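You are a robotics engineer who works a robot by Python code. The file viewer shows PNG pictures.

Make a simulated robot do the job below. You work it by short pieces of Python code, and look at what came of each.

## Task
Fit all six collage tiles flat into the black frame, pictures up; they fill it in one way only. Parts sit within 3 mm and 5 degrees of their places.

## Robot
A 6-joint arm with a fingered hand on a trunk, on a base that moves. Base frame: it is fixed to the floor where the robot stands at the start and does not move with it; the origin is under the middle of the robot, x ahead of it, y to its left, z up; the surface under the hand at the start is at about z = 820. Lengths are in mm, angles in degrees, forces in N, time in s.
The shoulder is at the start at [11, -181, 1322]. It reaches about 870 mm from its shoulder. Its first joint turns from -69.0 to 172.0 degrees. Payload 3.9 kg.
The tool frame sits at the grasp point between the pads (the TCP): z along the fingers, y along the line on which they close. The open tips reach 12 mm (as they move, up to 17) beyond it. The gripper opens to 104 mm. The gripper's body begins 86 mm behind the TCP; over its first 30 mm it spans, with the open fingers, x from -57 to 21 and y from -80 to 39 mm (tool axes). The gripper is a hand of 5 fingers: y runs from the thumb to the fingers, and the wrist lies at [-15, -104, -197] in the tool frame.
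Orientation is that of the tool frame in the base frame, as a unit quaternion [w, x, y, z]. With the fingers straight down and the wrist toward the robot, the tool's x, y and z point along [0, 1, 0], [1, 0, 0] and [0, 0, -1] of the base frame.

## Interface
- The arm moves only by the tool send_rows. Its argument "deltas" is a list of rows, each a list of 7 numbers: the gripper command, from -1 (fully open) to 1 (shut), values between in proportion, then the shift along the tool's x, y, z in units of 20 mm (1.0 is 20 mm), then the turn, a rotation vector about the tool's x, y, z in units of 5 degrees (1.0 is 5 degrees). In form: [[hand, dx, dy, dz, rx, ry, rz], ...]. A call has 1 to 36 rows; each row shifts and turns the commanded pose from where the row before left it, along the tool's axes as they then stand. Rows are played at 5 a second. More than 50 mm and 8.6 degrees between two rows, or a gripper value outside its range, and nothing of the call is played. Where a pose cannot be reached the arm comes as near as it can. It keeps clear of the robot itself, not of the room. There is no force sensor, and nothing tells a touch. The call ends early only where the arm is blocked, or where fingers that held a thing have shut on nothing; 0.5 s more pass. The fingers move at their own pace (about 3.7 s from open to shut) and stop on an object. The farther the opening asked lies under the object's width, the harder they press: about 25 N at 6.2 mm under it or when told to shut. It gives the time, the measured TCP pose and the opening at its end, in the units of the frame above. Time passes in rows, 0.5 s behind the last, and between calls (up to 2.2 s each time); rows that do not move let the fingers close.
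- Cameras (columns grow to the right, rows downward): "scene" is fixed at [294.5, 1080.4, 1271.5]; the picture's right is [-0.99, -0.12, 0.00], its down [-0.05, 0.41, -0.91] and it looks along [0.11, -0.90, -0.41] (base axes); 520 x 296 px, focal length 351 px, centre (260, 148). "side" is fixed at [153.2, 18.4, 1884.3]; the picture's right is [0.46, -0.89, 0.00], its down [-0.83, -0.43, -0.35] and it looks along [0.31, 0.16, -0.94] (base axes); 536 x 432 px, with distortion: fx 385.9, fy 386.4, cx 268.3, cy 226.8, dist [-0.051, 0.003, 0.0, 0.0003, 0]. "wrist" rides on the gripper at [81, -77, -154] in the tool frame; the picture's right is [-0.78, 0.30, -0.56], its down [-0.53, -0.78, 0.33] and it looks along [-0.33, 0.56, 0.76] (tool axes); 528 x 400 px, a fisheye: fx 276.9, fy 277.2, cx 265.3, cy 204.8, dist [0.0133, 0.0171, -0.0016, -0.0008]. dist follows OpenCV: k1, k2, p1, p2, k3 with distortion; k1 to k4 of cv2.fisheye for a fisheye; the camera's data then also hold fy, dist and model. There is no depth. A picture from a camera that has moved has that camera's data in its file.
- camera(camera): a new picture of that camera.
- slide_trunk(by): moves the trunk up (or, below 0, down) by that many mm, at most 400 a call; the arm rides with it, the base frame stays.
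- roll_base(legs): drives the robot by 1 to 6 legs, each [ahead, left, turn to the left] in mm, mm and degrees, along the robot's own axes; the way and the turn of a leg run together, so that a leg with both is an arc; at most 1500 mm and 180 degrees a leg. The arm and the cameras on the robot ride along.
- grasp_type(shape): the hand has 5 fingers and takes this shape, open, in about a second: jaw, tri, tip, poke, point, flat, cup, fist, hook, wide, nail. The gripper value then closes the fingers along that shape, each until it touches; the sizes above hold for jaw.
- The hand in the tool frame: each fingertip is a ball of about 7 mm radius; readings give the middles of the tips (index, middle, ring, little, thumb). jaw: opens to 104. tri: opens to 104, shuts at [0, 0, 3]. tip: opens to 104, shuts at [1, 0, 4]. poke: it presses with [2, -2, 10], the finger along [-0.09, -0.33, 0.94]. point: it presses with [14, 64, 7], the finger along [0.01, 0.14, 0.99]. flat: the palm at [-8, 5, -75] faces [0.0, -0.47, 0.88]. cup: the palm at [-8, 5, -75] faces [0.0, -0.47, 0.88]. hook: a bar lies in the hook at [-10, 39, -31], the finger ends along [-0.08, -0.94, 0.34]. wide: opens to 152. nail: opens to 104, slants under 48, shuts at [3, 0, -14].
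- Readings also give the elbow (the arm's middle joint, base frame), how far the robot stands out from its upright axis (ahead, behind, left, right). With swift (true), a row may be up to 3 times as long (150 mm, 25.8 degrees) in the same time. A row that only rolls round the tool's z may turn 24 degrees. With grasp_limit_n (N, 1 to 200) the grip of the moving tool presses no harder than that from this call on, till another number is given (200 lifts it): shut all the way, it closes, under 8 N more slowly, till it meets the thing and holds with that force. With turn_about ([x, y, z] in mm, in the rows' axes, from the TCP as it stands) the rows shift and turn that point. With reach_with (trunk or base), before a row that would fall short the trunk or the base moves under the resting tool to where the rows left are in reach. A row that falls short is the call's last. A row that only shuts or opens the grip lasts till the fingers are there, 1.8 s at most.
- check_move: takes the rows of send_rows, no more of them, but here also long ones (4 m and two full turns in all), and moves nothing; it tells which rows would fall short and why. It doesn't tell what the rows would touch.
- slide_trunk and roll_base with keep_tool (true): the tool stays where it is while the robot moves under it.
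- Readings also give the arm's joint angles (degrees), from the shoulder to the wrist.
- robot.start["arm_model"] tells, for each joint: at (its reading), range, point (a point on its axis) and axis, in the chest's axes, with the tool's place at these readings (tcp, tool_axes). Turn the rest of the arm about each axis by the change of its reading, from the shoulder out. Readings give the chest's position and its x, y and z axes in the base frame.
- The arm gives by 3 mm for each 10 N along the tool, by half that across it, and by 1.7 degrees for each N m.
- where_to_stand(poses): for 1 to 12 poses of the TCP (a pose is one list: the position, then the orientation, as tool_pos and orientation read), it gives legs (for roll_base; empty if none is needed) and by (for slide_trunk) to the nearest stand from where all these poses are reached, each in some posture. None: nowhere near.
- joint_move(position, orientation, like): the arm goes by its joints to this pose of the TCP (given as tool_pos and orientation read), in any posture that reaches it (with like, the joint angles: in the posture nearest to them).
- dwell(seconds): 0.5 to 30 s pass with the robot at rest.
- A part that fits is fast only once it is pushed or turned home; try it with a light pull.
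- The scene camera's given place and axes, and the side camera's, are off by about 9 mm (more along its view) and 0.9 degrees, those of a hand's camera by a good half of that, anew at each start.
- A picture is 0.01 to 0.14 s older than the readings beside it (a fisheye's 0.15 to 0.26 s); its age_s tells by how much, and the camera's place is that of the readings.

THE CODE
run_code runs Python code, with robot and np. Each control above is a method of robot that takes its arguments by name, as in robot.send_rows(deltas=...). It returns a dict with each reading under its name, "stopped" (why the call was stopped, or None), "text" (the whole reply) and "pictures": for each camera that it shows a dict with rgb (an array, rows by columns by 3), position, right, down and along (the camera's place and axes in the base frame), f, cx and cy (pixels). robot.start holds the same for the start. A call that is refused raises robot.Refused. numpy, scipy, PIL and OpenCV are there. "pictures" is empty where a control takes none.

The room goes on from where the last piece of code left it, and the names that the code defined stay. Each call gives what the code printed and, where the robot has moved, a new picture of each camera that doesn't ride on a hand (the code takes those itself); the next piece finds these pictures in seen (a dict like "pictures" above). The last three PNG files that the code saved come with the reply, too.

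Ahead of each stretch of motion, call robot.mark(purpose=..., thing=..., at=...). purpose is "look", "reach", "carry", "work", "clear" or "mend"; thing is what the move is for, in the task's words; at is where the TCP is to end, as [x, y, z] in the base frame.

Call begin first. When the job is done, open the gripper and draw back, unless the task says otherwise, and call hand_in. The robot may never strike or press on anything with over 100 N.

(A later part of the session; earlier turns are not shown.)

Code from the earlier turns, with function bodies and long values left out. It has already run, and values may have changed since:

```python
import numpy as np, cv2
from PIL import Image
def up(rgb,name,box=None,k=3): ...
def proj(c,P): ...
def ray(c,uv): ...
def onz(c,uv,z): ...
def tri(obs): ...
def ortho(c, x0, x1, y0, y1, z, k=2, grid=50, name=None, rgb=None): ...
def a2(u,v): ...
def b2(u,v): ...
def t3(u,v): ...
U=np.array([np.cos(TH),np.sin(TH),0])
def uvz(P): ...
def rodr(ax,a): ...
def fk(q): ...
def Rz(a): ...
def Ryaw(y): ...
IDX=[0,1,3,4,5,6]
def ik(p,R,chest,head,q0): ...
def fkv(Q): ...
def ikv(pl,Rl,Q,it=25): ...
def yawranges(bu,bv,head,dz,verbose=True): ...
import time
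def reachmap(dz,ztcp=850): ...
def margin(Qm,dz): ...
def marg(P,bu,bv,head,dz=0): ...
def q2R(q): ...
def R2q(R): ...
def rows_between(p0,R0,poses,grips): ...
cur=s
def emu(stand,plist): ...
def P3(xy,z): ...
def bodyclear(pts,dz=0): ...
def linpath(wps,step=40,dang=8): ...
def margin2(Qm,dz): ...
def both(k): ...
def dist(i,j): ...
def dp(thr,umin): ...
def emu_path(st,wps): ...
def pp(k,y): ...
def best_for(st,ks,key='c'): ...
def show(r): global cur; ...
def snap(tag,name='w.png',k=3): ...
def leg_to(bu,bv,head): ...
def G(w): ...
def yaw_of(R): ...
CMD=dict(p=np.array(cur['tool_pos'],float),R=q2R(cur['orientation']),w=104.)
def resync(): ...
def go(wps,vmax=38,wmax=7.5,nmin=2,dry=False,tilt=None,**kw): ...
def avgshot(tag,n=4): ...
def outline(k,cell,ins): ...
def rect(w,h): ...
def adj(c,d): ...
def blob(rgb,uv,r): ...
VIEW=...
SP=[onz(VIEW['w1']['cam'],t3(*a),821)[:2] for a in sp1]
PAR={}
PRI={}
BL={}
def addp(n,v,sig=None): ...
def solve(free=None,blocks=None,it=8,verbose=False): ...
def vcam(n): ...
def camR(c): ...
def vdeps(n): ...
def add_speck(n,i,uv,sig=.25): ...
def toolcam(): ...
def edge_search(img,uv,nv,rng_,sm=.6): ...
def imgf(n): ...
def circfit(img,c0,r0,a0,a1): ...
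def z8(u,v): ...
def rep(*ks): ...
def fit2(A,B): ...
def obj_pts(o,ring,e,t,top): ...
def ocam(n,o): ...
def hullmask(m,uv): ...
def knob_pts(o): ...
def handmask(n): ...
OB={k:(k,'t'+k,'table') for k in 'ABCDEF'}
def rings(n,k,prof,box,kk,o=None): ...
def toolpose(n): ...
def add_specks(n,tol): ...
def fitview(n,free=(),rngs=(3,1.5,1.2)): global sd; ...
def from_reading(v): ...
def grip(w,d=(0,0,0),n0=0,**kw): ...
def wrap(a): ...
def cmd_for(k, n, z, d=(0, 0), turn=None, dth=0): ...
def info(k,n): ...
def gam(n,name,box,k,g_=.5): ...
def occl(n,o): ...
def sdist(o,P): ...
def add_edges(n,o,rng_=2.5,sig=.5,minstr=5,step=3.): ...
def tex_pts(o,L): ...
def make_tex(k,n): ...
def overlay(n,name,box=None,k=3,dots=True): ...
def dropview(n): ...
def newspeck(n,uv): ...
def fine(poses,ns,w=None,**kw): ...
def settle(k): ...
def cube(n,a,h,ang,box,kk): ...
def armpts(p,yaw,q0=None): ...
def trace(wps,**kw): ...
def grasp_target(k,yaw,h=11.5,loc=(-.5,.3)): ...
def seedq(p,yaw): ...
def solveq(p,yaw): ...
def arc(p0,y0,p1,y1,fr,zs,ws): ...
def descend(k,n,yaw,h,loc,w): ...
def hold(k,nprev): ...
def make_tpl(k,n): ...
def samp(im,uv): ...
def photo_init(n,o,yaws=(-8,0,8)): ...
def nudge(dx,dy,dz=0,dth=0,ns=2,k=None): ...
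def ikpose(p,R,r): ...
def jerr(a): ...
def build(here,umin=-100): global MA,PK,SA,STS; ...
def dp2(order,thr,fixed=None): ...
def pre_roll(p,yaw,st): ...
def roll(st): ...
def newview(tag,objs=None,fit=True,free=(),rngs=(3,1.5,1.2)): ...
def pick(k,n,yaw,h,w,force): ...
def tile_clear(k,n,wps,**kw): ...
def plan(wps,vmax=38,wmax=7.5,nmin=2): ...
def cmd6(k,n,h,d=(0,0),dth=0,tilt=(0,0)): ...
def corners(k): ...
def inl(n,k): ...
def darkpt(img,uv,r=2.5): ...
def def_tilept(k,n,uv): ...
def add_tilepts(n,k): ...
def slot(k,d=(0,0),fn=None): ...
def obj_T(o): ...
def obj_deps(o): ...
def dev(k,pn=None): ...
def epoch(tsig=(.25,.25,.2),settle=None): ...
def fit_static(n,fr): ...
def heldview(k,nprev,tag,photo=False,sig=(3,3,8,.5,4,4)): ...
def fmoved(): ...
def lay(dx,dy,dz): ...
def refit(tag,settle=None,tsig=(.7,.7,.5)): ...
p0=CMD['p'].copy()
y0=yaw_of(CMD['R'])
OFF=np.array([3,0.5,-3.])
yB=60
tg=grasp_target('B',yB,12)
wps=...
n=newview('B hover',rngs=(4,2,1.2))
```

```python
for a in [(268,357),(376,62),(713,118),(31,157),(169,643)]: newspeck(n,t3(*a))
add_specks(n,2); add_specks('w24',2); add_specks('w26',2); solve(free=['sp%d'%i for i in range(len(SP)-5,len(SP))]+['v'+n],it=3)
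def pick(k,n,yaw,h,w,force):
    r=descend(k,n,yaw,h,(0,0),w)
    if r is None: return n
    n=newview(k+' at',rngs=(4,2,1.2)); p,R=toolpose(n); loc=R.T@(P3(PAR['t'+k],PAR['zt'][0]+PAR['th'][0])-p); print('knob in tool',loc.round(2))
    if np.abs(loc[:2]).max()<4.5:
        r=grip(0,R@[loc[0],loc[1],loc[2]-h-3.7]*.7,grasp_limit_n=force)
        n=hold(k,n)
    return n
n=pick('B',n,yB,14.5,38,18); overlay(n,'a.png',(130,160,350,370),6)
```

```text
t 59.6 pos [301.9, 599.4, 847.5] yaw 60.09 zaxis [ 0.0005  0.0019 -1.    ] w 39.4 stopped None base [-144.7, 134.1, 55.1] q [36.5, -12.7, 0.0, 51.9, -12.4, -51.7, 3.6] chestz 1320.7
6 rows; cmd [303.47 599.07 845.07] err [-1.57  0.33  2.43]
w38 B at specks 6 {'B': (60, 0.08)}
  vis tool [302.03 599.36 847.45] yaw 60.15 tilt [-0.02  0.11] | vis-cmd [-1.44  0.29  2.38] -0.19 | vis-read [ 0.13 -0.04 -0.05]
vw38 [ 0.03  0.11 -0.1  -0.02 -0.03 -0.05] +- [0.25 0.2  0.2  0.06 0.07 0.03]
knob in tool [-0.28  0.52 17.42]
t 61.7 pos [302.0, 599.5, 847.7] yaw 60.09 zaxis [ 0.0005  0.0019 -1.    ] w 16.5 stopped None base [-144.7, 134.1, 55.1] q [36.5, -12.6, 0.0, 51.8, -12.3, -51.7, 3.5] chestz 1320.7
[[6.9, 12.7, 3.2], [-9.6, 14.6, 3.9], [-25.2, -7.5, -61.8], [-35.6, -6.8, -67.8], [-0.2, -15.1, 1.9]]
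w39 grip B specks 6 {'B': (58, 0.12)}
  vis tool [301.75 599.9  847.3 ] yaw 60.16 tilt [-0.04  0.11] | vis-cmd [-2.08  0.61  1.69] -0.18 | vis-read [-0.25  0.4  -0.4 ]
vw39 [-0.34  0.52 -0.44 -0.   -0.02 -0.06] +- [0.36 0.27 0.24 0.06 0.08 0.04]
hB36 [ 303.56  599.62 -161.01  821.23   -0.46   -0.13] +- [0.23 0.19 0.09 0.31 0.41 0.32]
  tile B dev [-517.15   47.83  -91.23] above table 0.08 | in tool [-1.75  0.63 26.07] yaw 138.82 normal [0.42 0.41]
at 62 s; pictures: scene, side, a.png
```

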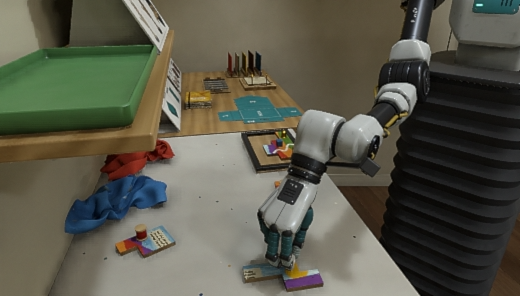

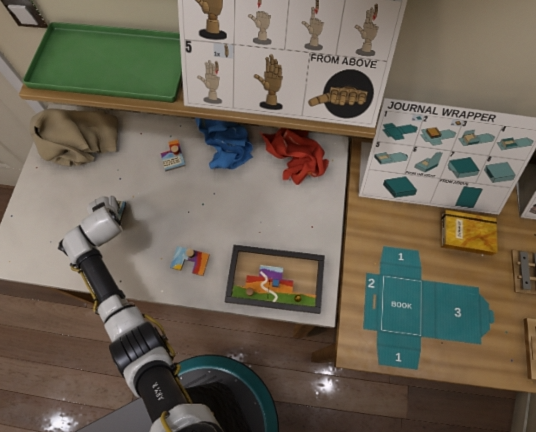

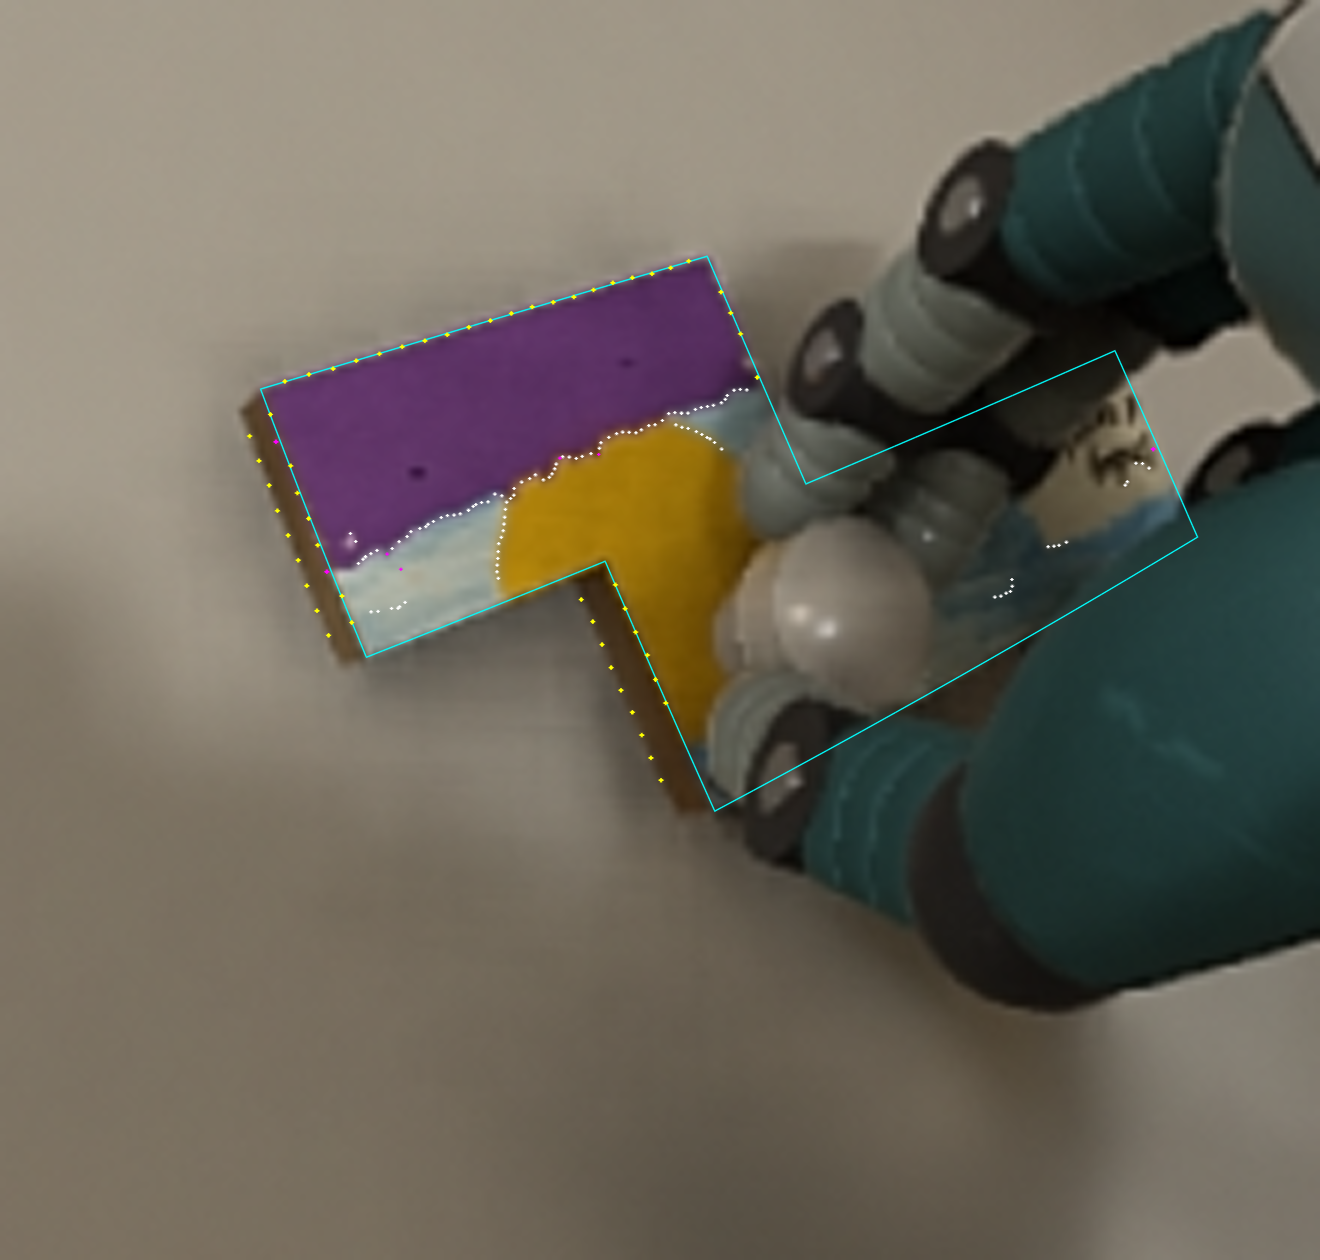

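```python
_hm=handmask
def handmask(n):
    v=VIEW[n]
    if v['kind']!='wrist' or v['r']['gripper_width']>22: return _hm(n)
    m=np.zeros((400,528),np.uint8)
    cv2.fillPoly(m,[np.array([(252,245),(254,233),(261,220),(268,209),(283,195),(294,183),(340,158),(375,153),(440,200),(505,262),(528,258),(528,400),(420,400),(390,365),(373,315),(350,320),(307,332),(290,328),(280,317),(255,304),(249,292),(247,279),(257,269),(268,274),(290,279),(295,274),(305,261),(326,245),(335,229),(346,228),(335,214),(323,220),(314,228),(306,239),(298,246),(286,260),(262,254)])],1)
    return m
fitview(n,[OB['B'][1]],(1.5,1.2)); info('B',n)
zt=PAR['zt'][0]
pt,yt=cmd_for('B',n,zt+26,(3,0)); p0=CMD['p'].copy(); y0=yaw_of(CMD['R']); print(pt,yt)
wps=[(p0+[0,0,18],y0,0)]+arc(p0+[0,0,40],y0,pt+[0,0,15],yt,[.1,.35,.6,.85],p0[2]+np.array([44,50,46,40]),[0]*4)+[(pt+[0,0,8]+U*3,yt-.5,0),(pt,yt,0)]
trace(wps,vmax=36,wmax=7); tile_clear('B',n,wps,vmax=36,wmax=7)
```

```text
w39 grip B specks 6 {'B': (64, 0.12)}
  vis tool [301.75 599.9  847.3 ] yaw 60.16 tilt [-0.04  0.11] | vis-cmd [-2.08  0.61  1.69] -0.18 | vis-read [-0.25  0.4  -0.4 ]
vw39 [-0.34  0.52 -0.44 -0.   -0.02 -0.06] +- [0.36 0.26 0.24 0.06 0.08 0.04]
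hB36 [ 303.51  599.6  -160.98  821.24   -0.53    0.07] +- [0.22 0.18 0.07 0.3  0.38 0.22]
  tile B dev [-517.16   47.78  -91.19] above table 0.08 | in tool [-1.72  0.59 26.06] yaw 138.86 normal [0.29 0.57]
[440.21296231  92.59121782 871.5286247 ] 151.5377944214891
[304. 599. 860.  60.   0.] [ 37. -12.   0.  54. -11. -54.   3.] 0.0 elbow [ 156.  219. 1080.] wrist [ 416.  384. 1057.] fore [ 383.  438. 1055.]
[314. 586. 880.  63.   0.] [ 36. -11.   0.  61.  -6. -60.  -3.] 0.0 elbow [ 158.  209. 1074.] wrist [ 426.  365. 1077.] fore [ 394.  419. 1080.]
[333. 558. 889.  69.   0.] [ 34.  -6.   0.  68.   3. -65. -13.] 0.0 elbow [ 168.  185. 1064.] wrist [ 444.  326. 1087.] fore [ 414.  381. 1097.]
[349. 527. 892.  75.   0.] [ 32.  -1.   0.  73.  12. -70. -20.] 0.0 elbow [ 177.  156. 1055.] wrist [ 458.  286. 1090.] fore [ 429.  340. 1106.]
[363. 495. 894.  81.   0.] [ 29.   4.   0.  78.  20. -74. -27.] 0.0 elbow [ 186.  124. 1048.] wrist [ 471.  247. 1091.] fore [ 442.  300. 1112.]
[376. 462. 895.  87.   0.] [ 27.  10.   0.  81.  29. -77. -32.] 0.0 elbow [ 195.   91. 1045.] wrist [ 482.  209. 1092.] fore [ 453.  260. 1116.]
[387. 429. 896.  92.   0.] [ 25.  16.   0.  84.  38. -79. -37.] 0.0 elbow [ 203.   56. 1045.] wrist [ 491.  172. 1093.] fore [ 462.  221. 1119.]
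[396. 395. 895.  98.   0.] [ 22.  22.   0.  86.  46. -81. -42.] 0.0 elbow [ 208.   20. 1048.] wrist [ 498.  136. 1092.] fore [ 469.  184. 1121.]
[404. 361. 894. 103.   0.] [ 20.  28.   0.  87.  55. -82. -47.] 0.0 elbow [ 213.  -15. 1056.] wrist [ 504.  101. 1092.] fore [ 476.  148. 1122.]
[410. 326. 893. 109.   0.] [ 17.  33.   0.  87.  63. -83. -53.] 0.0 elbow [ 216.  -48. 1067.] wrist [ 509.   67. 1090.] fore [ 482.  113. 1123.]
[416. 292. 892. 114.   0.] [ 15.  39.   0.  87.  70. -83. -59.] 0.0 elbow [ 218.  -78. 1080.] wrist [ 513.   34. 1089.] fore [ 488.   80. 1124.]
[422. 257. 891. 120.   0.] [ 12.  44.   0.  86.  77. -84. -67.] 0.0 elbow [ 219. -104. 1095.] wrist [ 517.    2. 1088.] fore [ 494.   49. 1124.]
[426. 222. 889. 126.   0.] [ 10.  48.   0.  84.  83. -86. -75.] 0.0 elbow [ 220. -126. 1111.] wrist [ 520.  -28. 1086.] fore [ 500.   19. 1123.]
[430. 187. 887. 132.   0.] [  8.  52.   0.  82.  88. -88. -83.] 0.0 elbow [ 220. -143. 1125.] wrist [ 522.  -57. 1085.] fore [ 507.   -9. 1122.]
[435. 152. 885. 139.   0.] [  7.  55.   0.  79.  91. -92. -92.] 0.0 elbow [ 220. -154. 1137.] wrist [ 525.  -85. 1083.] fore [ 513.  -35. 1120.]
[440. 118. 884. 145.   0.] [   6.   57.    0.   75.   93.  -96. -101.] 0.0 elbow [ 222. -161. 1145.] wrist [ 528. -110. 1081.] fore [ 520.  -60. 1117.]
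[443.  98. 882. 150.   0.] [   6.   57.    0.   73.   92.  -99. -107.] 0.0 elbow [ 223. -162. 1148.] wrist [ 529. -124. 1079.] fore [ 524.  -72. 1114.]
[442.  93. 875. 151.   0.] [   6.   57.    0.   72.   91. -100. -110.] 0.0 elbow [ 222. -160. 1144.] wrist [ 528. -127. 1072.] fore [ 524.  -74. 1106.]
[440.  93. 872. 152.   0.] [   6.   56.    0.   71.   91.  -99. -110.] 0.0 elbow [ 221. -159. 1143.] wrist [ 527. -126. 1069.] fore [ 523.  -74. 1103.]
202A/h14 191A/h34 172A/h43 144C/h46 115C/h48 80C/h49 44C/h50 20C/h49 14C/h48 24C/h47 41C/h46 70C/h45 55E/h43 32D/h41 18D/h39 18D/h38 17D/h36 18D/h29 17D/h26
at 62 s; pictures: none, as the robot has not moved
```

```python
wps=[(p0+[0,0,18],y0,0)]+arc(p0+[0,0,40],y0,pt+[0,0,15],yt,[.1,.35,.6,.85],p0[2]+np.array([44,54,50,41]),[0]*4)+[(pt+[0,0,8]+U*3,yt-.5,0),(pt,yt,0)]
robot.mark(purpose='carry',thing='sky collage tile with the white knob',at=[float(a) for a in (pt-[0,0,19]).round()])
r=go(wps,vmax=36,wmax=7); print(r['fingertips'])
```

```text
t 66.6 pos [436.3, 92.1, 874.8] yaw 151.34 zaxis [ 0.0034  0.002  -1.    ] w 16.1 stopped None base [-144.7, 134.1, 55.1] q [2.7, 58.5, 0.0, 76.1, 93.7, -96.6, -107.5] chestz 1322.0
19 rows; cmd [440.21  92.59 871.53] err [-3.91 -0.49  3.27]
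[[8.1, 12.0, 3.1], [-9.7, 14.5, 4.7], [-24.6, -3.9, -66.0], [-36.1, -4.3, -70.9], [0.0, -14.7, 3.3]]
at 67 s; pictures: scene, side
```

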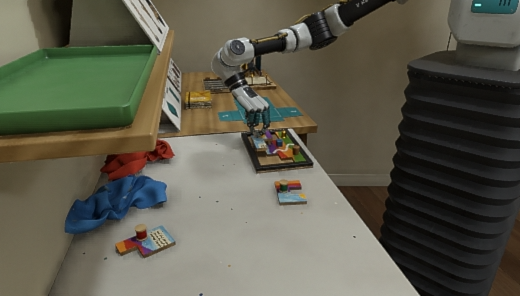

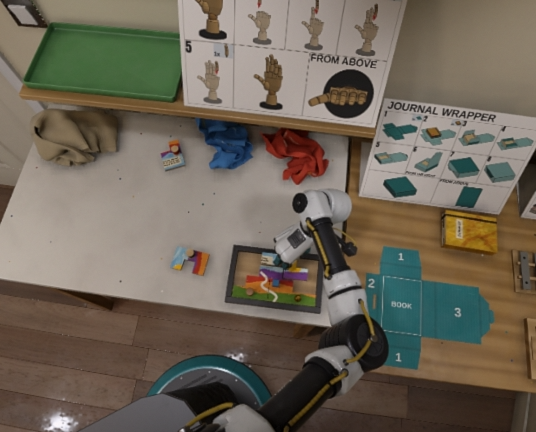

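```python
n=heldview('B',n,'B over',photo=True); overlay(n,'a.png',None,3)
```

```text
photo [ 0.53  2.19 -0.81 -0.01  6.15 -2.11] cost/pt 1.417
w40 B over specks 4 {'B': (52, 0.12), 'D': (25, 0.42), 'E': (37, 0.24), 'F': (80, 0.23), 'fr': (186, 0.16)}
  vis tool [435.89  91.03 874.33] yaw 151.09 tilt [0.2  0.22] | vis-cmd [-4.33 -1.57  2.8 ] -0.45 | vis-read [-0.41 -1.07 -0.47]
vw40 [-1.1  -1.34 -0.53  0.05 -0.06 -0.28] +- [0.67 0.56 0.17 0.06 0.09 0.07]
hB37 [436.78  92.98 -69.63 848.66  -0.11  -0.48] +- [0.36 0.42 0.1  0.35 0.22 0.47]
fr37 [380.79 111.3  -69.8 ] +- [0.29 0.35 0.08]
dD37 [ 1.45 -0.5   0.36] +- [0.13 0.1  0.16]
dE37 [ 0.78 -0.78  0.17] +- [0.14 0.11 0.12]
dF37 [ 0.73 -0.85 -0.01] +- [0.13 0.07 0.08]
  tile B dev [ 4.53 -1.78  0.16] above table 27.51 | in tool [-2.01  0.19 25.68] yaw 139.28 normal [-0.15  0.41]
  corners (col,row):dx,dy,h  (2, 0):4.5,-2.0,27.2 (2, 1):4.6,-2.0,27.0 (4, 1):4.6,-1.8,27.3 (4, 2):4.7,-1.8,27.1 (6, 2):4.7,-1.6,27.4 (6, 1):4.6,-1.6,27.6 (5, 1):4.6,-1.7,27.5 (5, 0):4.5,-1.7,27.7
  inliers 179 frame moved [ 0.07 -2.37  0.36]
at 67 s; pictures: a.png
```

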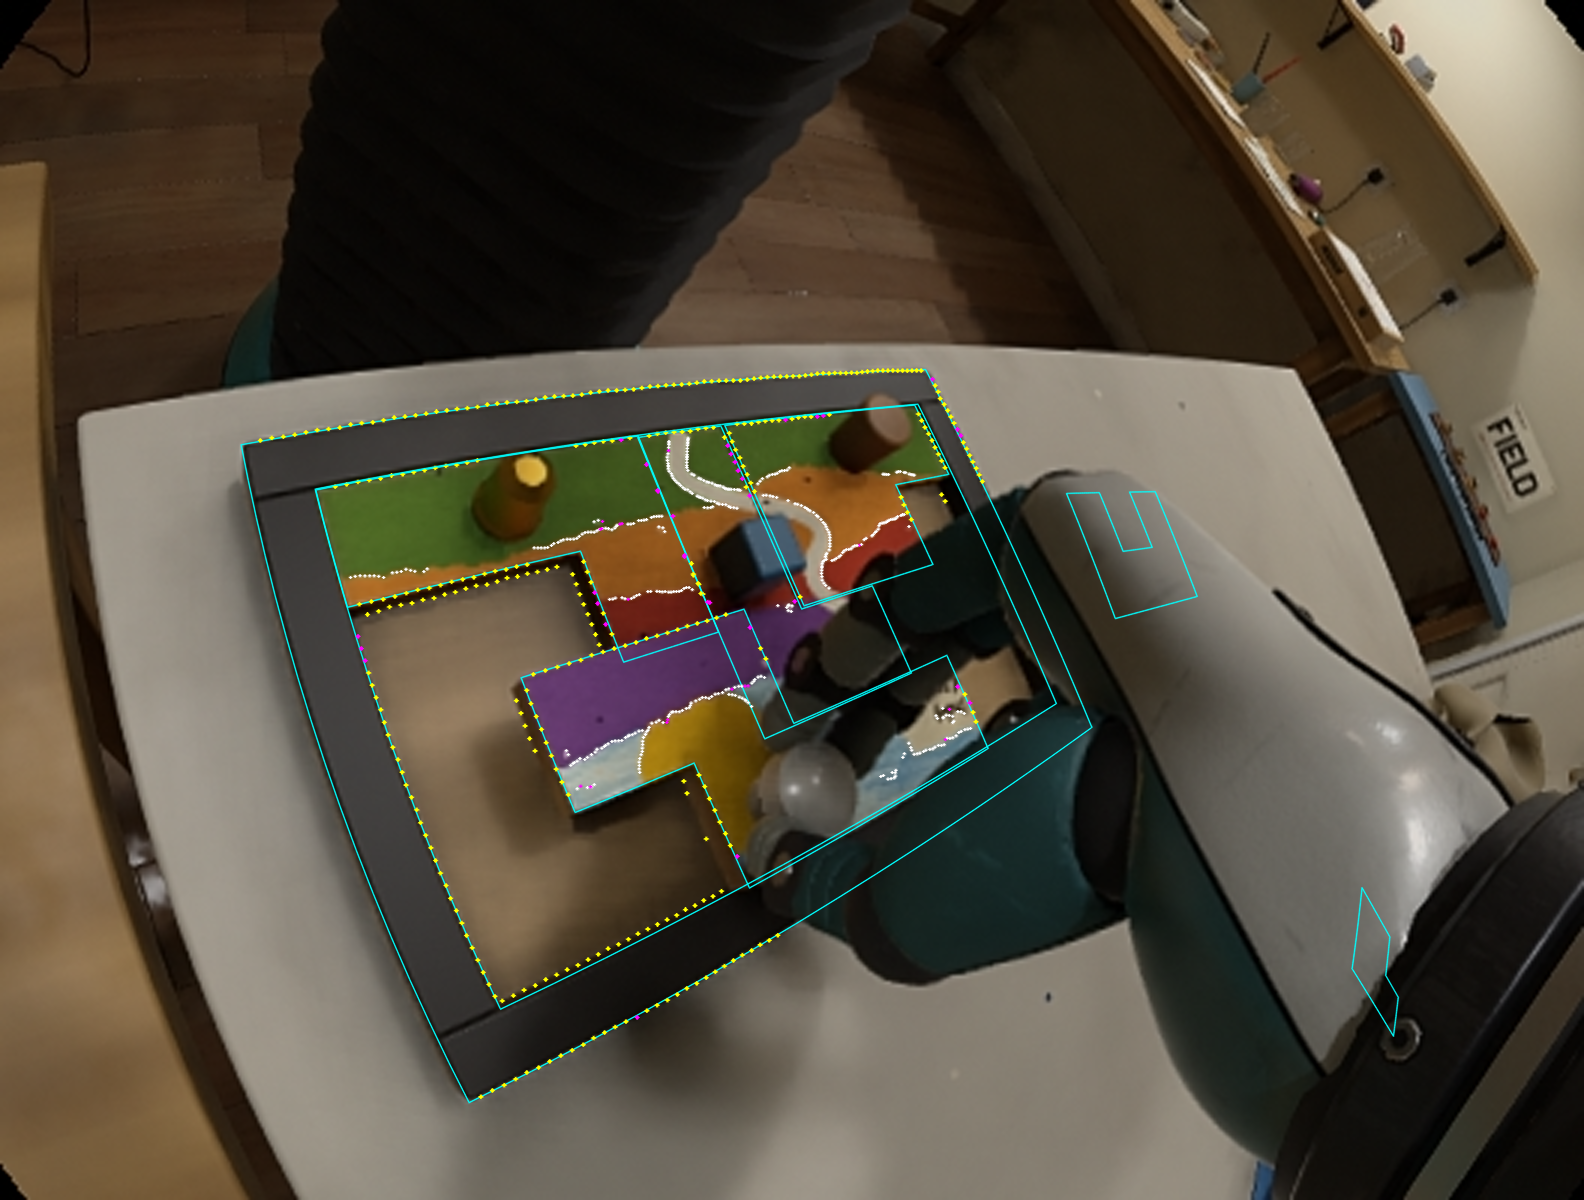

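```python
_ae=add_edges
def add_edges(n,o,rng_=2.5,sig=.5,minstr=5,step=3.):
    _ae(n,o,rng_,sig,minstr,step); k=o[0]; v=VIEW[n]
    if o[2]=='frame' and ('e',n,k) in BL:
        S=v['S'][k]; P=obj_pts(o,S[:,0].astype(int),S[:,1].astype(int),S[:,2],S[:,3]); ok=np.ones(len(S),bool)
        for o2 in v['objs']:
            if o2!=o and (o2[2]=='frame' or o2[0]=='fr'): ok&=sdist(o2,P)<-3.5
        S=S[ok]; v['S'][k]=S; del BL['e',n,k]
        if len(S): BL['e',n,k]=(vdeps(n)+obj_deps(o),lambda:((proj(ocam(n,o),obj_pts(o,S[:,0].astype(int),S[:,1].astype(int),S[:,2],S[:,3]))-S[:,4:6])*S[:,6:8]).sum(1),sig,.4)
for k in 'DEF':
    PRI['d%s37'%k][1][:]=3; PRI['d%s35'%k][1][:]=3
    BL['tie','w40',k]=(['d%s37'%k,'d%s35'%k],lambda k=k:PAR['d%s37'%k]-PAR['d%s35'%k],.02,50)
BL['tie','w40','fr']=(['fr37','fr35'],lambda:PAR['fr37']-PAR['fr35'],.02,50)
for a in ('w12','w13','w17','w18','w19','w21','w22','w23','w36','w40'):
    for o in VIEW[a]['objs']:
        if o[2]=='frame': add_edges(a,o,1.2)
t=time.time(); sd=solve(it=3); print(time.time()-t); rep('he','zt','th','ins','fin','frim','fh','fb','dD37','dE37','dF37'); info('B',n); corners('B')
x=PAR['pF'];p,th=slot('F',fn='fr');print('F earlier',Rz(-th)[:2,:2]@(x[:2]-p)); x=PAR['pD24'];p,th=slot('D',fn='fr');print('D earlier',Rz(-th)[:2,:2]@(x[:2]-p))
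gam(n,'a.png',(70,110,370,380),5,.7)
```

```text
2.1578474044799805
he [-0.25 -3.12  2.9   0.37 -0.33  0.31] +- [0.21 0.2  0.22 0.04 0.04 0.05]
zt [821.1] +- [0.21]
th [8.81] +- [0.03]
ins [0.32] +- [0.01]
fin [224.96 129.19] +- [0.13 0.08]
frim [15.98] +- [0.03]
fh [15.88] +- [0.08]
fb [6.6] +- [0.08]
dD37 [ 1.5  -0.53  0.58] +- [0.11 0.09 0.14]
dE37 [ 0.92 -1.04  0.33] +- [0.14 0.09 0.11]
dF37 [ 1.13 -0.86  0.14] +- [0.14 0.07 0.09]
  tile B dev [ 4.48 -1.84  0.25] above table 27.45 | in tool [-2.22  0.33 25.68] yaw 139.30 normal [-0.07  0.52]
  corners (col,row):dx,dy,h  (2, 0):4.4,-2.2,27.2 (2, 1):4.5,-2.2,26.8 (4, 1):4.6,-1.9,27.2 (4, 2):4.7,-1.9,26.8 (6, 2):4.7,-1.6,27.2 (6, 1):4.6,-1.6,27.5 (5, 1):4.6,-1.8,27.4 (5, 0):4.4,-1.8,27.7
F earlier [-0.1769779  -1.21296784]
D earlier [ 1.21068405 -1.15179233]
at 67 s; pictures: a.png
```

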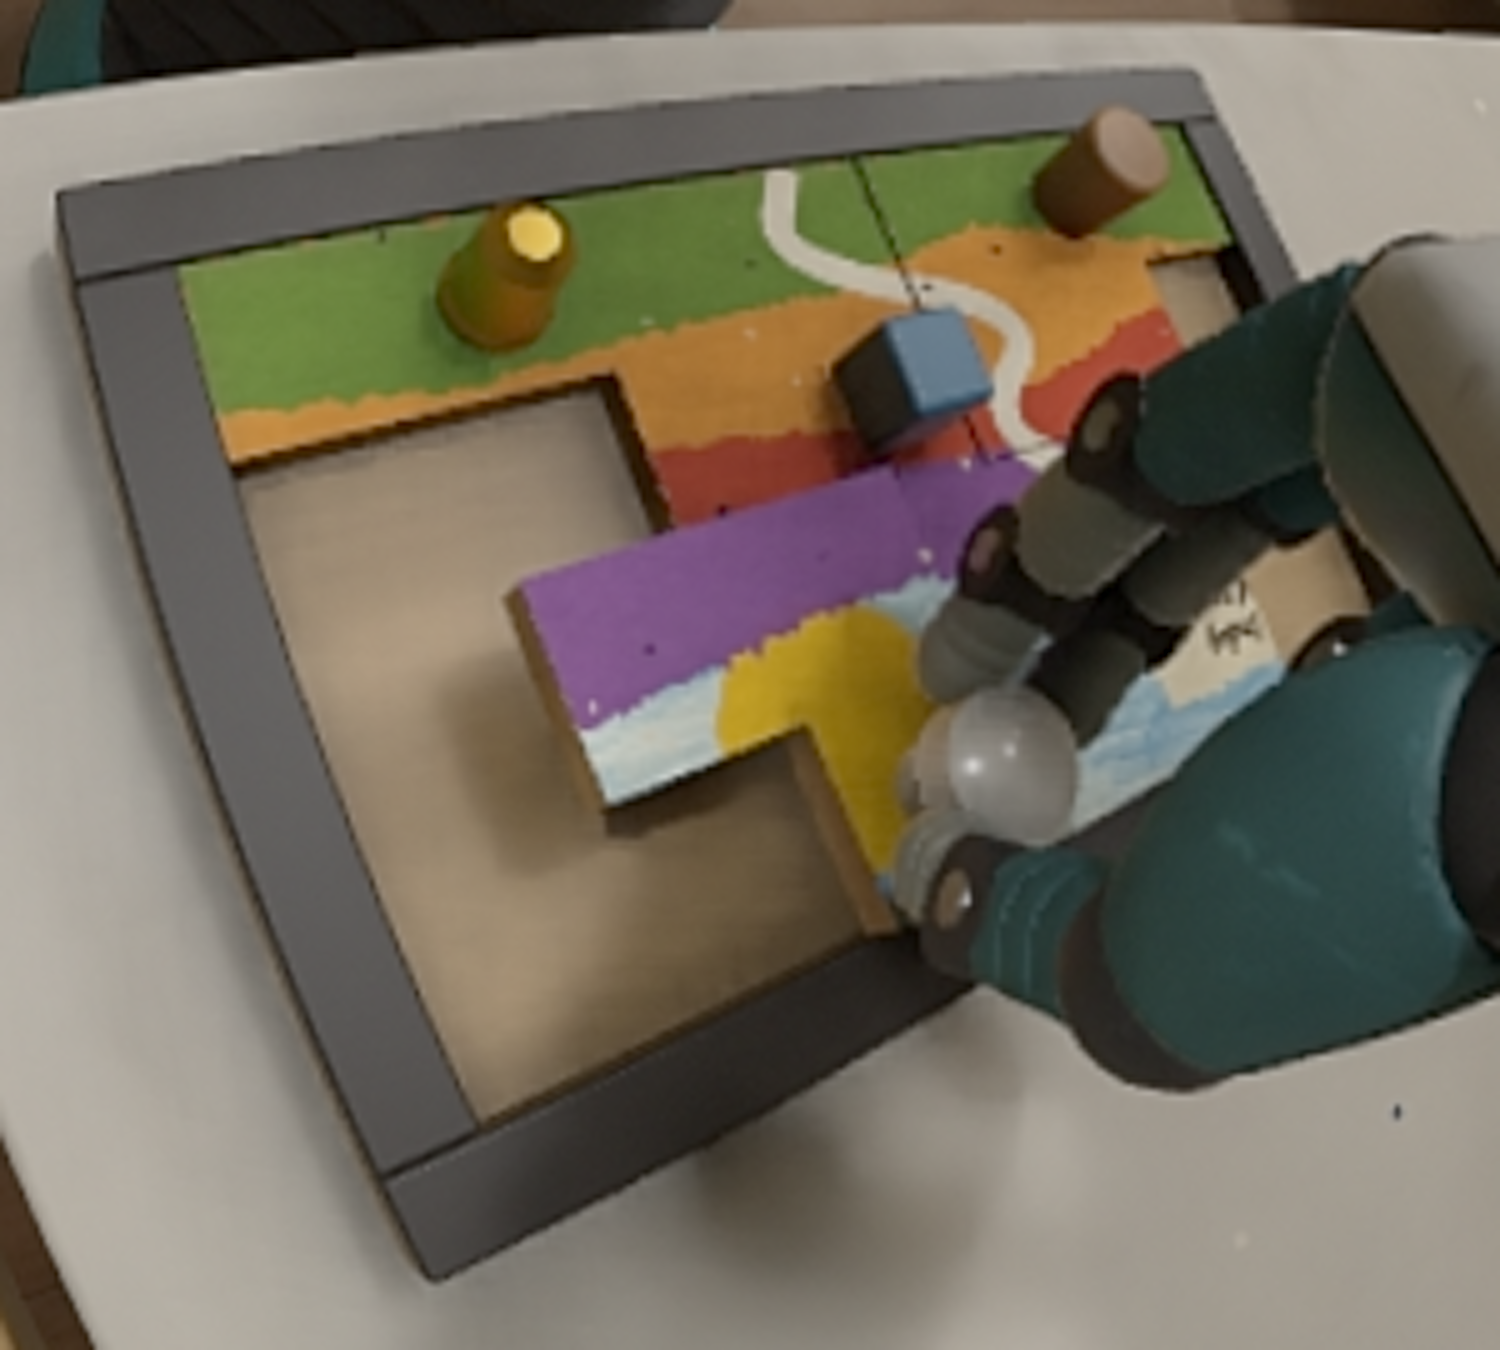

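```python
r=fine([cmd6('B',n,20.5,(4,-1.0)),cmd6('B',n,19,(4,-1.0))],[3,3])
n=heldview('B',n,'B rim')
```

```text
t 67.9 pos [438.0, 93.4, 866.5] yaw 151.18 zaxis [-0.0072  0.0004 -1.    ] w 16.1 stopped None base [-144.7, 134.1, 55.1] q [4.7, 56.5, 0.0, 73.7, 91.5, -98.1, -108.6] chestz 1322.0
[[8.1, 12.0, 3.1], [-9.7, 14.5, 4.7], [-24.6, -3.9, -66.0], [-36.1, -4.3, -70.9], [0.0, -14.7, 3.3]]
w41 B rim specks 6 {'B': (53, 0.14), 'E': (5, 0.18), 'F': (55, 0.14), 'fr': (185, 0.14)}
  vis tool [436.62  92.78 867.44] yaw 151.17 tilt [-0.28  0.21] | vis-cmd [-4.53 -0.51  4.35] -0.12 | vis-read [-1.38 -0.62  0.94]
vw41 [-1.9  -0.99  0.78  0.1  -0.05 -0.21] +- [0.58 0.51 0.17 0.05 0.09 0.05]
hB38 [437.24  95.02 -69.53 841.67  -0.09  -0.02] +- [0.31 0.4  0.08 0.35 0.22 0.44]
fr38 [381.04 111.18 -69.78] +- [0.26 0.35 0.06]
dD38 [ 1.59 -0.45  0.52] +- [0.14 0.1  0.17]
dE38 [ 1.19 -0.91  0.29] +- [0.15 0.11 0.13]
dF38 [ 1.16 -0.77  0.09] +- [0.12 0.07 0.08]
  tile B dev [ 2.59 -0.86  0.25] above table 20.58 | in tool [-2.23  0.38 25.77] yaw 139.30 normal [-0.11  0.4 ]
  corners (col,row):dx,dy,h  (2, 0):2.5,-1.2,20.5 (2, 1):2.7,-1.2,20.5 (4, 1):2.7,-0.9,20.6 (4, 2):2.8,-0.9,20.6 (6, 2):2.8,-0.7,20.7 (6, 1):2.7,-0.6,20.7 (5, 1):2.7,-0.8,20.6 (5, 0):2.5,-0.8,20.6
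  inliers 178 frame moved [ 0.08 -2.3   0.34]
at 68 s; pictures: scene, side
```

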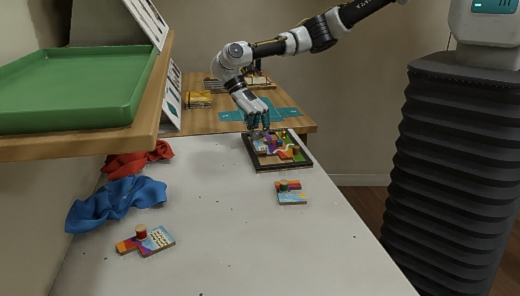

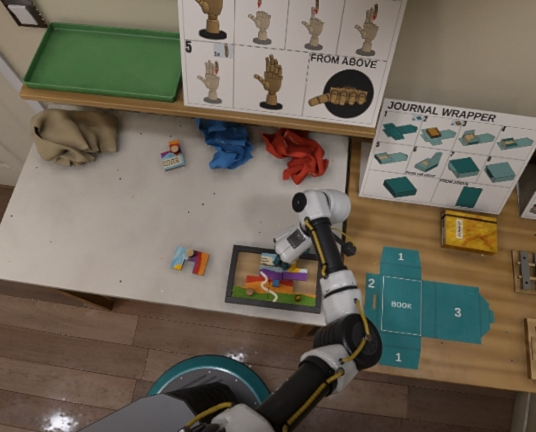

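```python
def step(k,n,h,d,dth=None,ns=3):
    x=PAR[OB[k][1]]; e=dev(k); R=CMD['R'] if dth is None else Rz(dth-e[2])@CMD['R']
    return fine([(CMD['p']+lay(d[0]-e[0],d[1]-e[1],h-(x[3]-PAR['zt'][0])),R)],[ns])
r=step('B',n,17.5,(3,0),ns=4)
n=heldview('B',n,'B rim2')
```

```text
t 69.0 pos [438.3, 93.7, 863.4] yaw 151.18 zaxis [-0.0072  0.0004 -1.    ] w 16.1 stopped None base [-144.7, 134.1, 55.1] q [5.3, 55.9, 0.0, 72.8, 90.7, -98.4, -109.1] chestz 1322.0
[[8.1, 12.0, 3.1], [-9.7, 14.5, 4.7], [-24.6, -3.9, -66.0], [-36.1, -4.3, -70.9], [0.0, -14.7, 3.3]]
w42 B rim2 specks 4 {'B': (48, 0.12), 'E': (5, 0.12), 'F': (56, 0.15), 'fr': (184, 0.12)}
  vis tool [438.64  92.88 864.57] yaw 151.15 tilt [-0.27  0.22] | vis-cmd [-3.46 -0.33  4.56] -0.13 | vis-read [ 0.34 -0.82  1.17]
vw42 [-0.15 -1.07  1.09  0.06 -0.08 -0.15] +- [0.66 0.57 0.17 0.06 0.1  0.07]
hB39 [439.17  95.41 -69.6  838.42   0.24  -0.14] +- [0.35 0.42 0.1  0.36 0.22 0.48]
fr39 [381.11 111.02 -69.78] +- [0.29 0.36 0.08]
dD39 [ 1.66 -0.42  0.47] +- [0.14 0.1  0.17]
dE39 [ 1.3  -0.95  0.32] +- [0.15 0.11 0.14]
dF39 [ 1.21 -0.77  0.11] +- [0.11 0.07 0.08]
  tile B dev [2.72 1.09 0.18] above table 17.33 | in tool [-2.44  0.6  26.15] yaw 139.25 normal [0.22 0.36]
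  corners (col,row):dx,dy,h  (2, 0):2.7,0.8,17.6 (2, 1):2.8,0.8,17.5 (4, 1):2.8,1.0,17.3 (4, 2):2.9,1.0,17.2 (6, 2):2.9,1.2,17.0 (6, 1):2.8,1.2,17.1 (5, 1):2.8,1.1,17.2 (5, 0):2.7,1.1,17.3
  inliers 171 frame moved [ 0.26 -2.29  0.34]
at 69 s; pictures: scene, side
```

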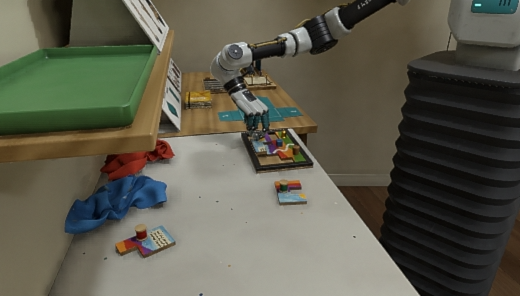

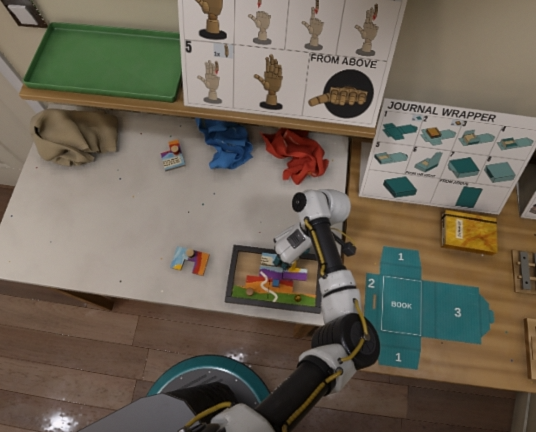

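```python
import re,json
def aim():
    est=[]
    for i in range(6):
        d=np.full(3,(i-2.5)/6); t=robot.check_move(deltas=[[G(CMD['w'])]+list(map(float,CMD['R'].T@d/20))+[0,0,0]])['text']
        F=np.array(json.loads(t.split('(base frame): ')[1].split('\n')[0])); est.append((F-d-np.array(cur['fingertips'])@CMD['R'].T))
    e=np.mean(est,0); return e[[0,1,4]].mean(0),e
a,e=aim(); print(e.round(2)); print('aim-CMD',(a-CMD['p']).round(2),'vis-aim',(toolpose(n)[0]-a).round(2),'read-aim',(np.array(cur['tool_pos'])-a).round(2))
for a_ in ('w40','w41','w42'): jerr(a_); print(VIEW[a_]['r']['chest position'],VIEW[a_]['r']['chest axes'][2],(VIEW[a_]['cam']['pos_raw']-VIEW[a_]['cam']['position']).round(1))
```

```text
[[438.29  92.83 863.09]
 [438.95  92.69 863.74]
 [438.28  92.91 863.16]
 [439.17  93.03 863.32]
 [438.48  92.39 863.47]]
aim-CMD [-3.52 -0.57  3.42] vis-aim [0.07 0.24 1.14] read-aim [-0.27  1.06 -0.03]
  qcmd [   5.5    56.42   72.81   90.93  -98.79 -109.27] vis-cmd [-2.68  1.83  2.42  2.52  2.23  1.04]
[-156.6, 106.9, 1322.0] [0.0056, 0.0006, 1.0] [-1.2  0.2 -0.5]
  qcmd [   7.55   54.49   69.78   88.88 -100.04 -110.72] vis-cmd [-2.79  1.81  3.25  2.51  2.01  1.57]
[-156.6, 106.9, 1322.0] [0.0056, 0.0006, 1.0] [-1.1 -1.1  0.3]
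  qcmd [   8.17   53.91   68.8    88.04 -100.28 -111.36] vis-cmd [-2.46  1.65  2.98  2.31  1.74  1.48]
[-156.6, 107.0, 1322.0] [0.0056, 0.0007, 1.0] [-1.4 -2.1 -0.2]
at 69 s; pictures: scene, side
```

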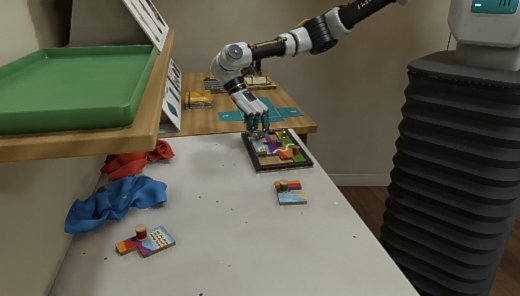

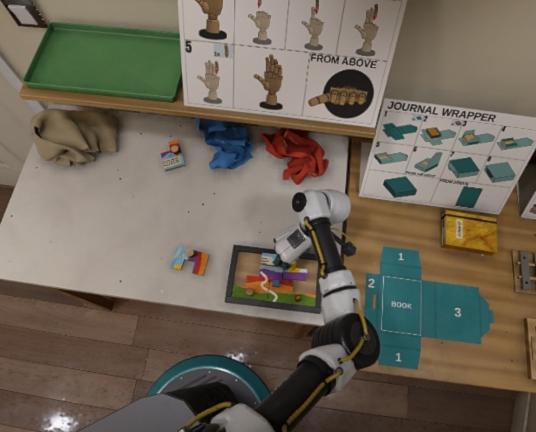

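```python
def lagof(n):
    a,_=aim(); l=toolpose(n)[0]-a; print('  lag (layout)',(Rz(-PAR[OB['fr'][1]][2])@l).round(2)); return l
p1=CMD['p']+lay(.3,-1.15,-.2)
r=fine([(p1,CMD['R']),(p1+[0,0,-.2],CMD['R'])],[1,2])
n=heldview('B',n,'B rim3'); lagof(n);
```

```text
t 69.7 pos [437.4, 92.8, 863.1] yaw 151.18 zaxis [-0.0072  0.0004 -1.    ] w 16.1 stopped None base [-144.7, 134.1, 55.1] q [5.0, 55.9, 0.0, 73.0, 90.8, -98.2, -109.1] chestz 1322.0
[[8.1, 12.0, 3.1], [-9.7, 14.5, 4.7], [-24.6, -3.9, -66.0], [-36.1, -4.3, -70.9], [0.0, -14.7, 3.3]]
w43 B rim3 specks 4 {'B': (49, 0.1), 'E': (5, 0.27), 'F': (55, 0.17), 'fr': (183, 0.12)}
  vis tool [437.14  92.04 862.52] yaw 151.16 tilt [-0.34  0.12] | vis-cmd [-3.99 -0.49  2.91] -0.13 | vis-read [-0.26 -0.76 -0.58]
vw43 [-0.9  -0.95 -0.59  0.04 -0.11 -0.18] +- [0.67 0.57 0.17 0.06 0.1  0.07]
hB40 [437.61  94.47 -69.57 836.37   0.06   0.17] +- [0.35 0.42 0.1  0.35 0.22 0.46]
fr40 [381.21 111.43 -69.82] +- [0.29 0.36 0.08]
dD40 [ 1.69 -0.38  0.41] +- [0.14 0.1  0.17]
dE40 [ 1.41 -0.96  0.35] +- [0.15 0.11 0.13]
dF40 [ 1.22 -0.74  0.09] +- [0.11 0.07 0.08]
  tile B dev [ 3.38 -0.92  0.25] above table 15.27 | in tool [-2.38  0.59 26.15] yaw 139.27 normal [0.03 0.18]
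  corners (col,row):dx,dy,h  (2, 0):3.3,-1.3,15.4 (2, 1):3.4,-1.3,15.5 (4, 1):3.4,-1.0,15.3 (4, 2):3.6,-1.0,15.4 (6, 2):3.6,-0.7,15.3 (6, 1):3.5,-0.7,15.2 (5, 1):3.5,-0.8,15.3 (5, 0):3.3,-0.8,15.2
  inliers 175 frame moved [-0.1  -2.05  0.3 ]
  lag (layout) [-0.22 -0.39 -0.41]
at 70 s; pictures: scene, side
```

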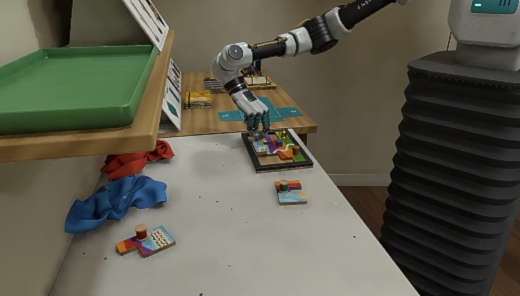

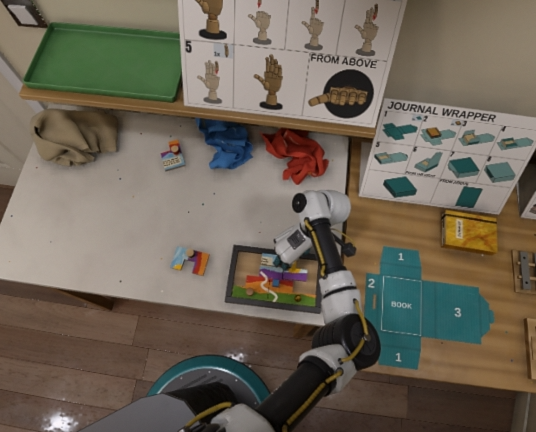

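```python
p1=CMD['p']+lay(0,.6,0)
r=fine([(p1,CMD['R']),(p1+[0,0,-1.5],CMD['R']),(p1+[0,0,-4],CMD['R'])],[1,2,2])
n=heldview('B',n,'B in'); lagof(n); overlay(n,'a.png',(100,130,370,370),5)
```

```text
t 71.1 pos [437.8, 92.4, 860.0] yaw 151.18 zaxis [-0.0072  0.0004 -1.    ] w 16.1 stopped None base [-144.7, 134.1, 55.1] q [5.4, 55.3, 0.0, 72.3, 90.1, -98.3, -109.6] chestz 1322.0
[[8.1, 12.0, 3.1], [-9.7, 14.5, 4.7], [-24.6, -3.9, -66.0], [-36.1, -4.3, -70.9], [0.0, -14.7, 3.3]]
w44 B in specks 6 {'B': (45, 0.1), 'E': (5, 0.07), 'F': (56, 0.13), 'fr': (183, 0.13)}
  vis tool [437.41  92.38 859.16] yaw 151.22 tilt [-0.34  0.15] | vis-cmd [-4.27 -0.35  3.55] -0.07 | vis-read [-0.39 -0.02 -0.84]
vw44 [-0.59 -0.14 -0.89  0.01  0.05 -0.17] +- [0.56 0.51 0.16 0.05 0.09 0.05]
hB41 [437.86  94.8  -69.51 832.98   0.06   0.42] +- [0.31 0.41 0.08 0.35 0.22 0.52]
fr41 [381.32 111.42 -69.74] +- [0.26 0.35 0.06]
dD41 [ 1.75 -0.41  0.38] +- [0.14 0.1  0.17]
dE41 [ 1.35 -0.88  0.42] +- [0.15 0.11 0.14]
dF41 [ 1.22 -0.71  0.13] +- [0.11 0.07 0.08]
  tile B dev [ 3.18 -0.72  0.22] above table 11.89 | in tool [-2.35  0.6  26.18] yaw 139.27 normal [-0.11 -0.02]
  corners (col,row):dx,dy,h  (2, 0):3.1,-1.0,12.1 (2, 1):3.2,-1.0,12.3 (4, 1):3.2,-0.8,12.0 (4, 2):3.4,-0.8,12.3 (6, 2):3.4,-0.5,12.0 (6, 1):3.2,-0.5,11.8 (5, 1):3.2,-0.7,11.9 (5, 0):3.1,-0.7,11.7
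  inliers 173 frame moved [-0.05 -1.96  0.38]
  lag (layout) [-0.48 -0.59 -0.05]
at 71 s; pictures: scene, side, a.png
```

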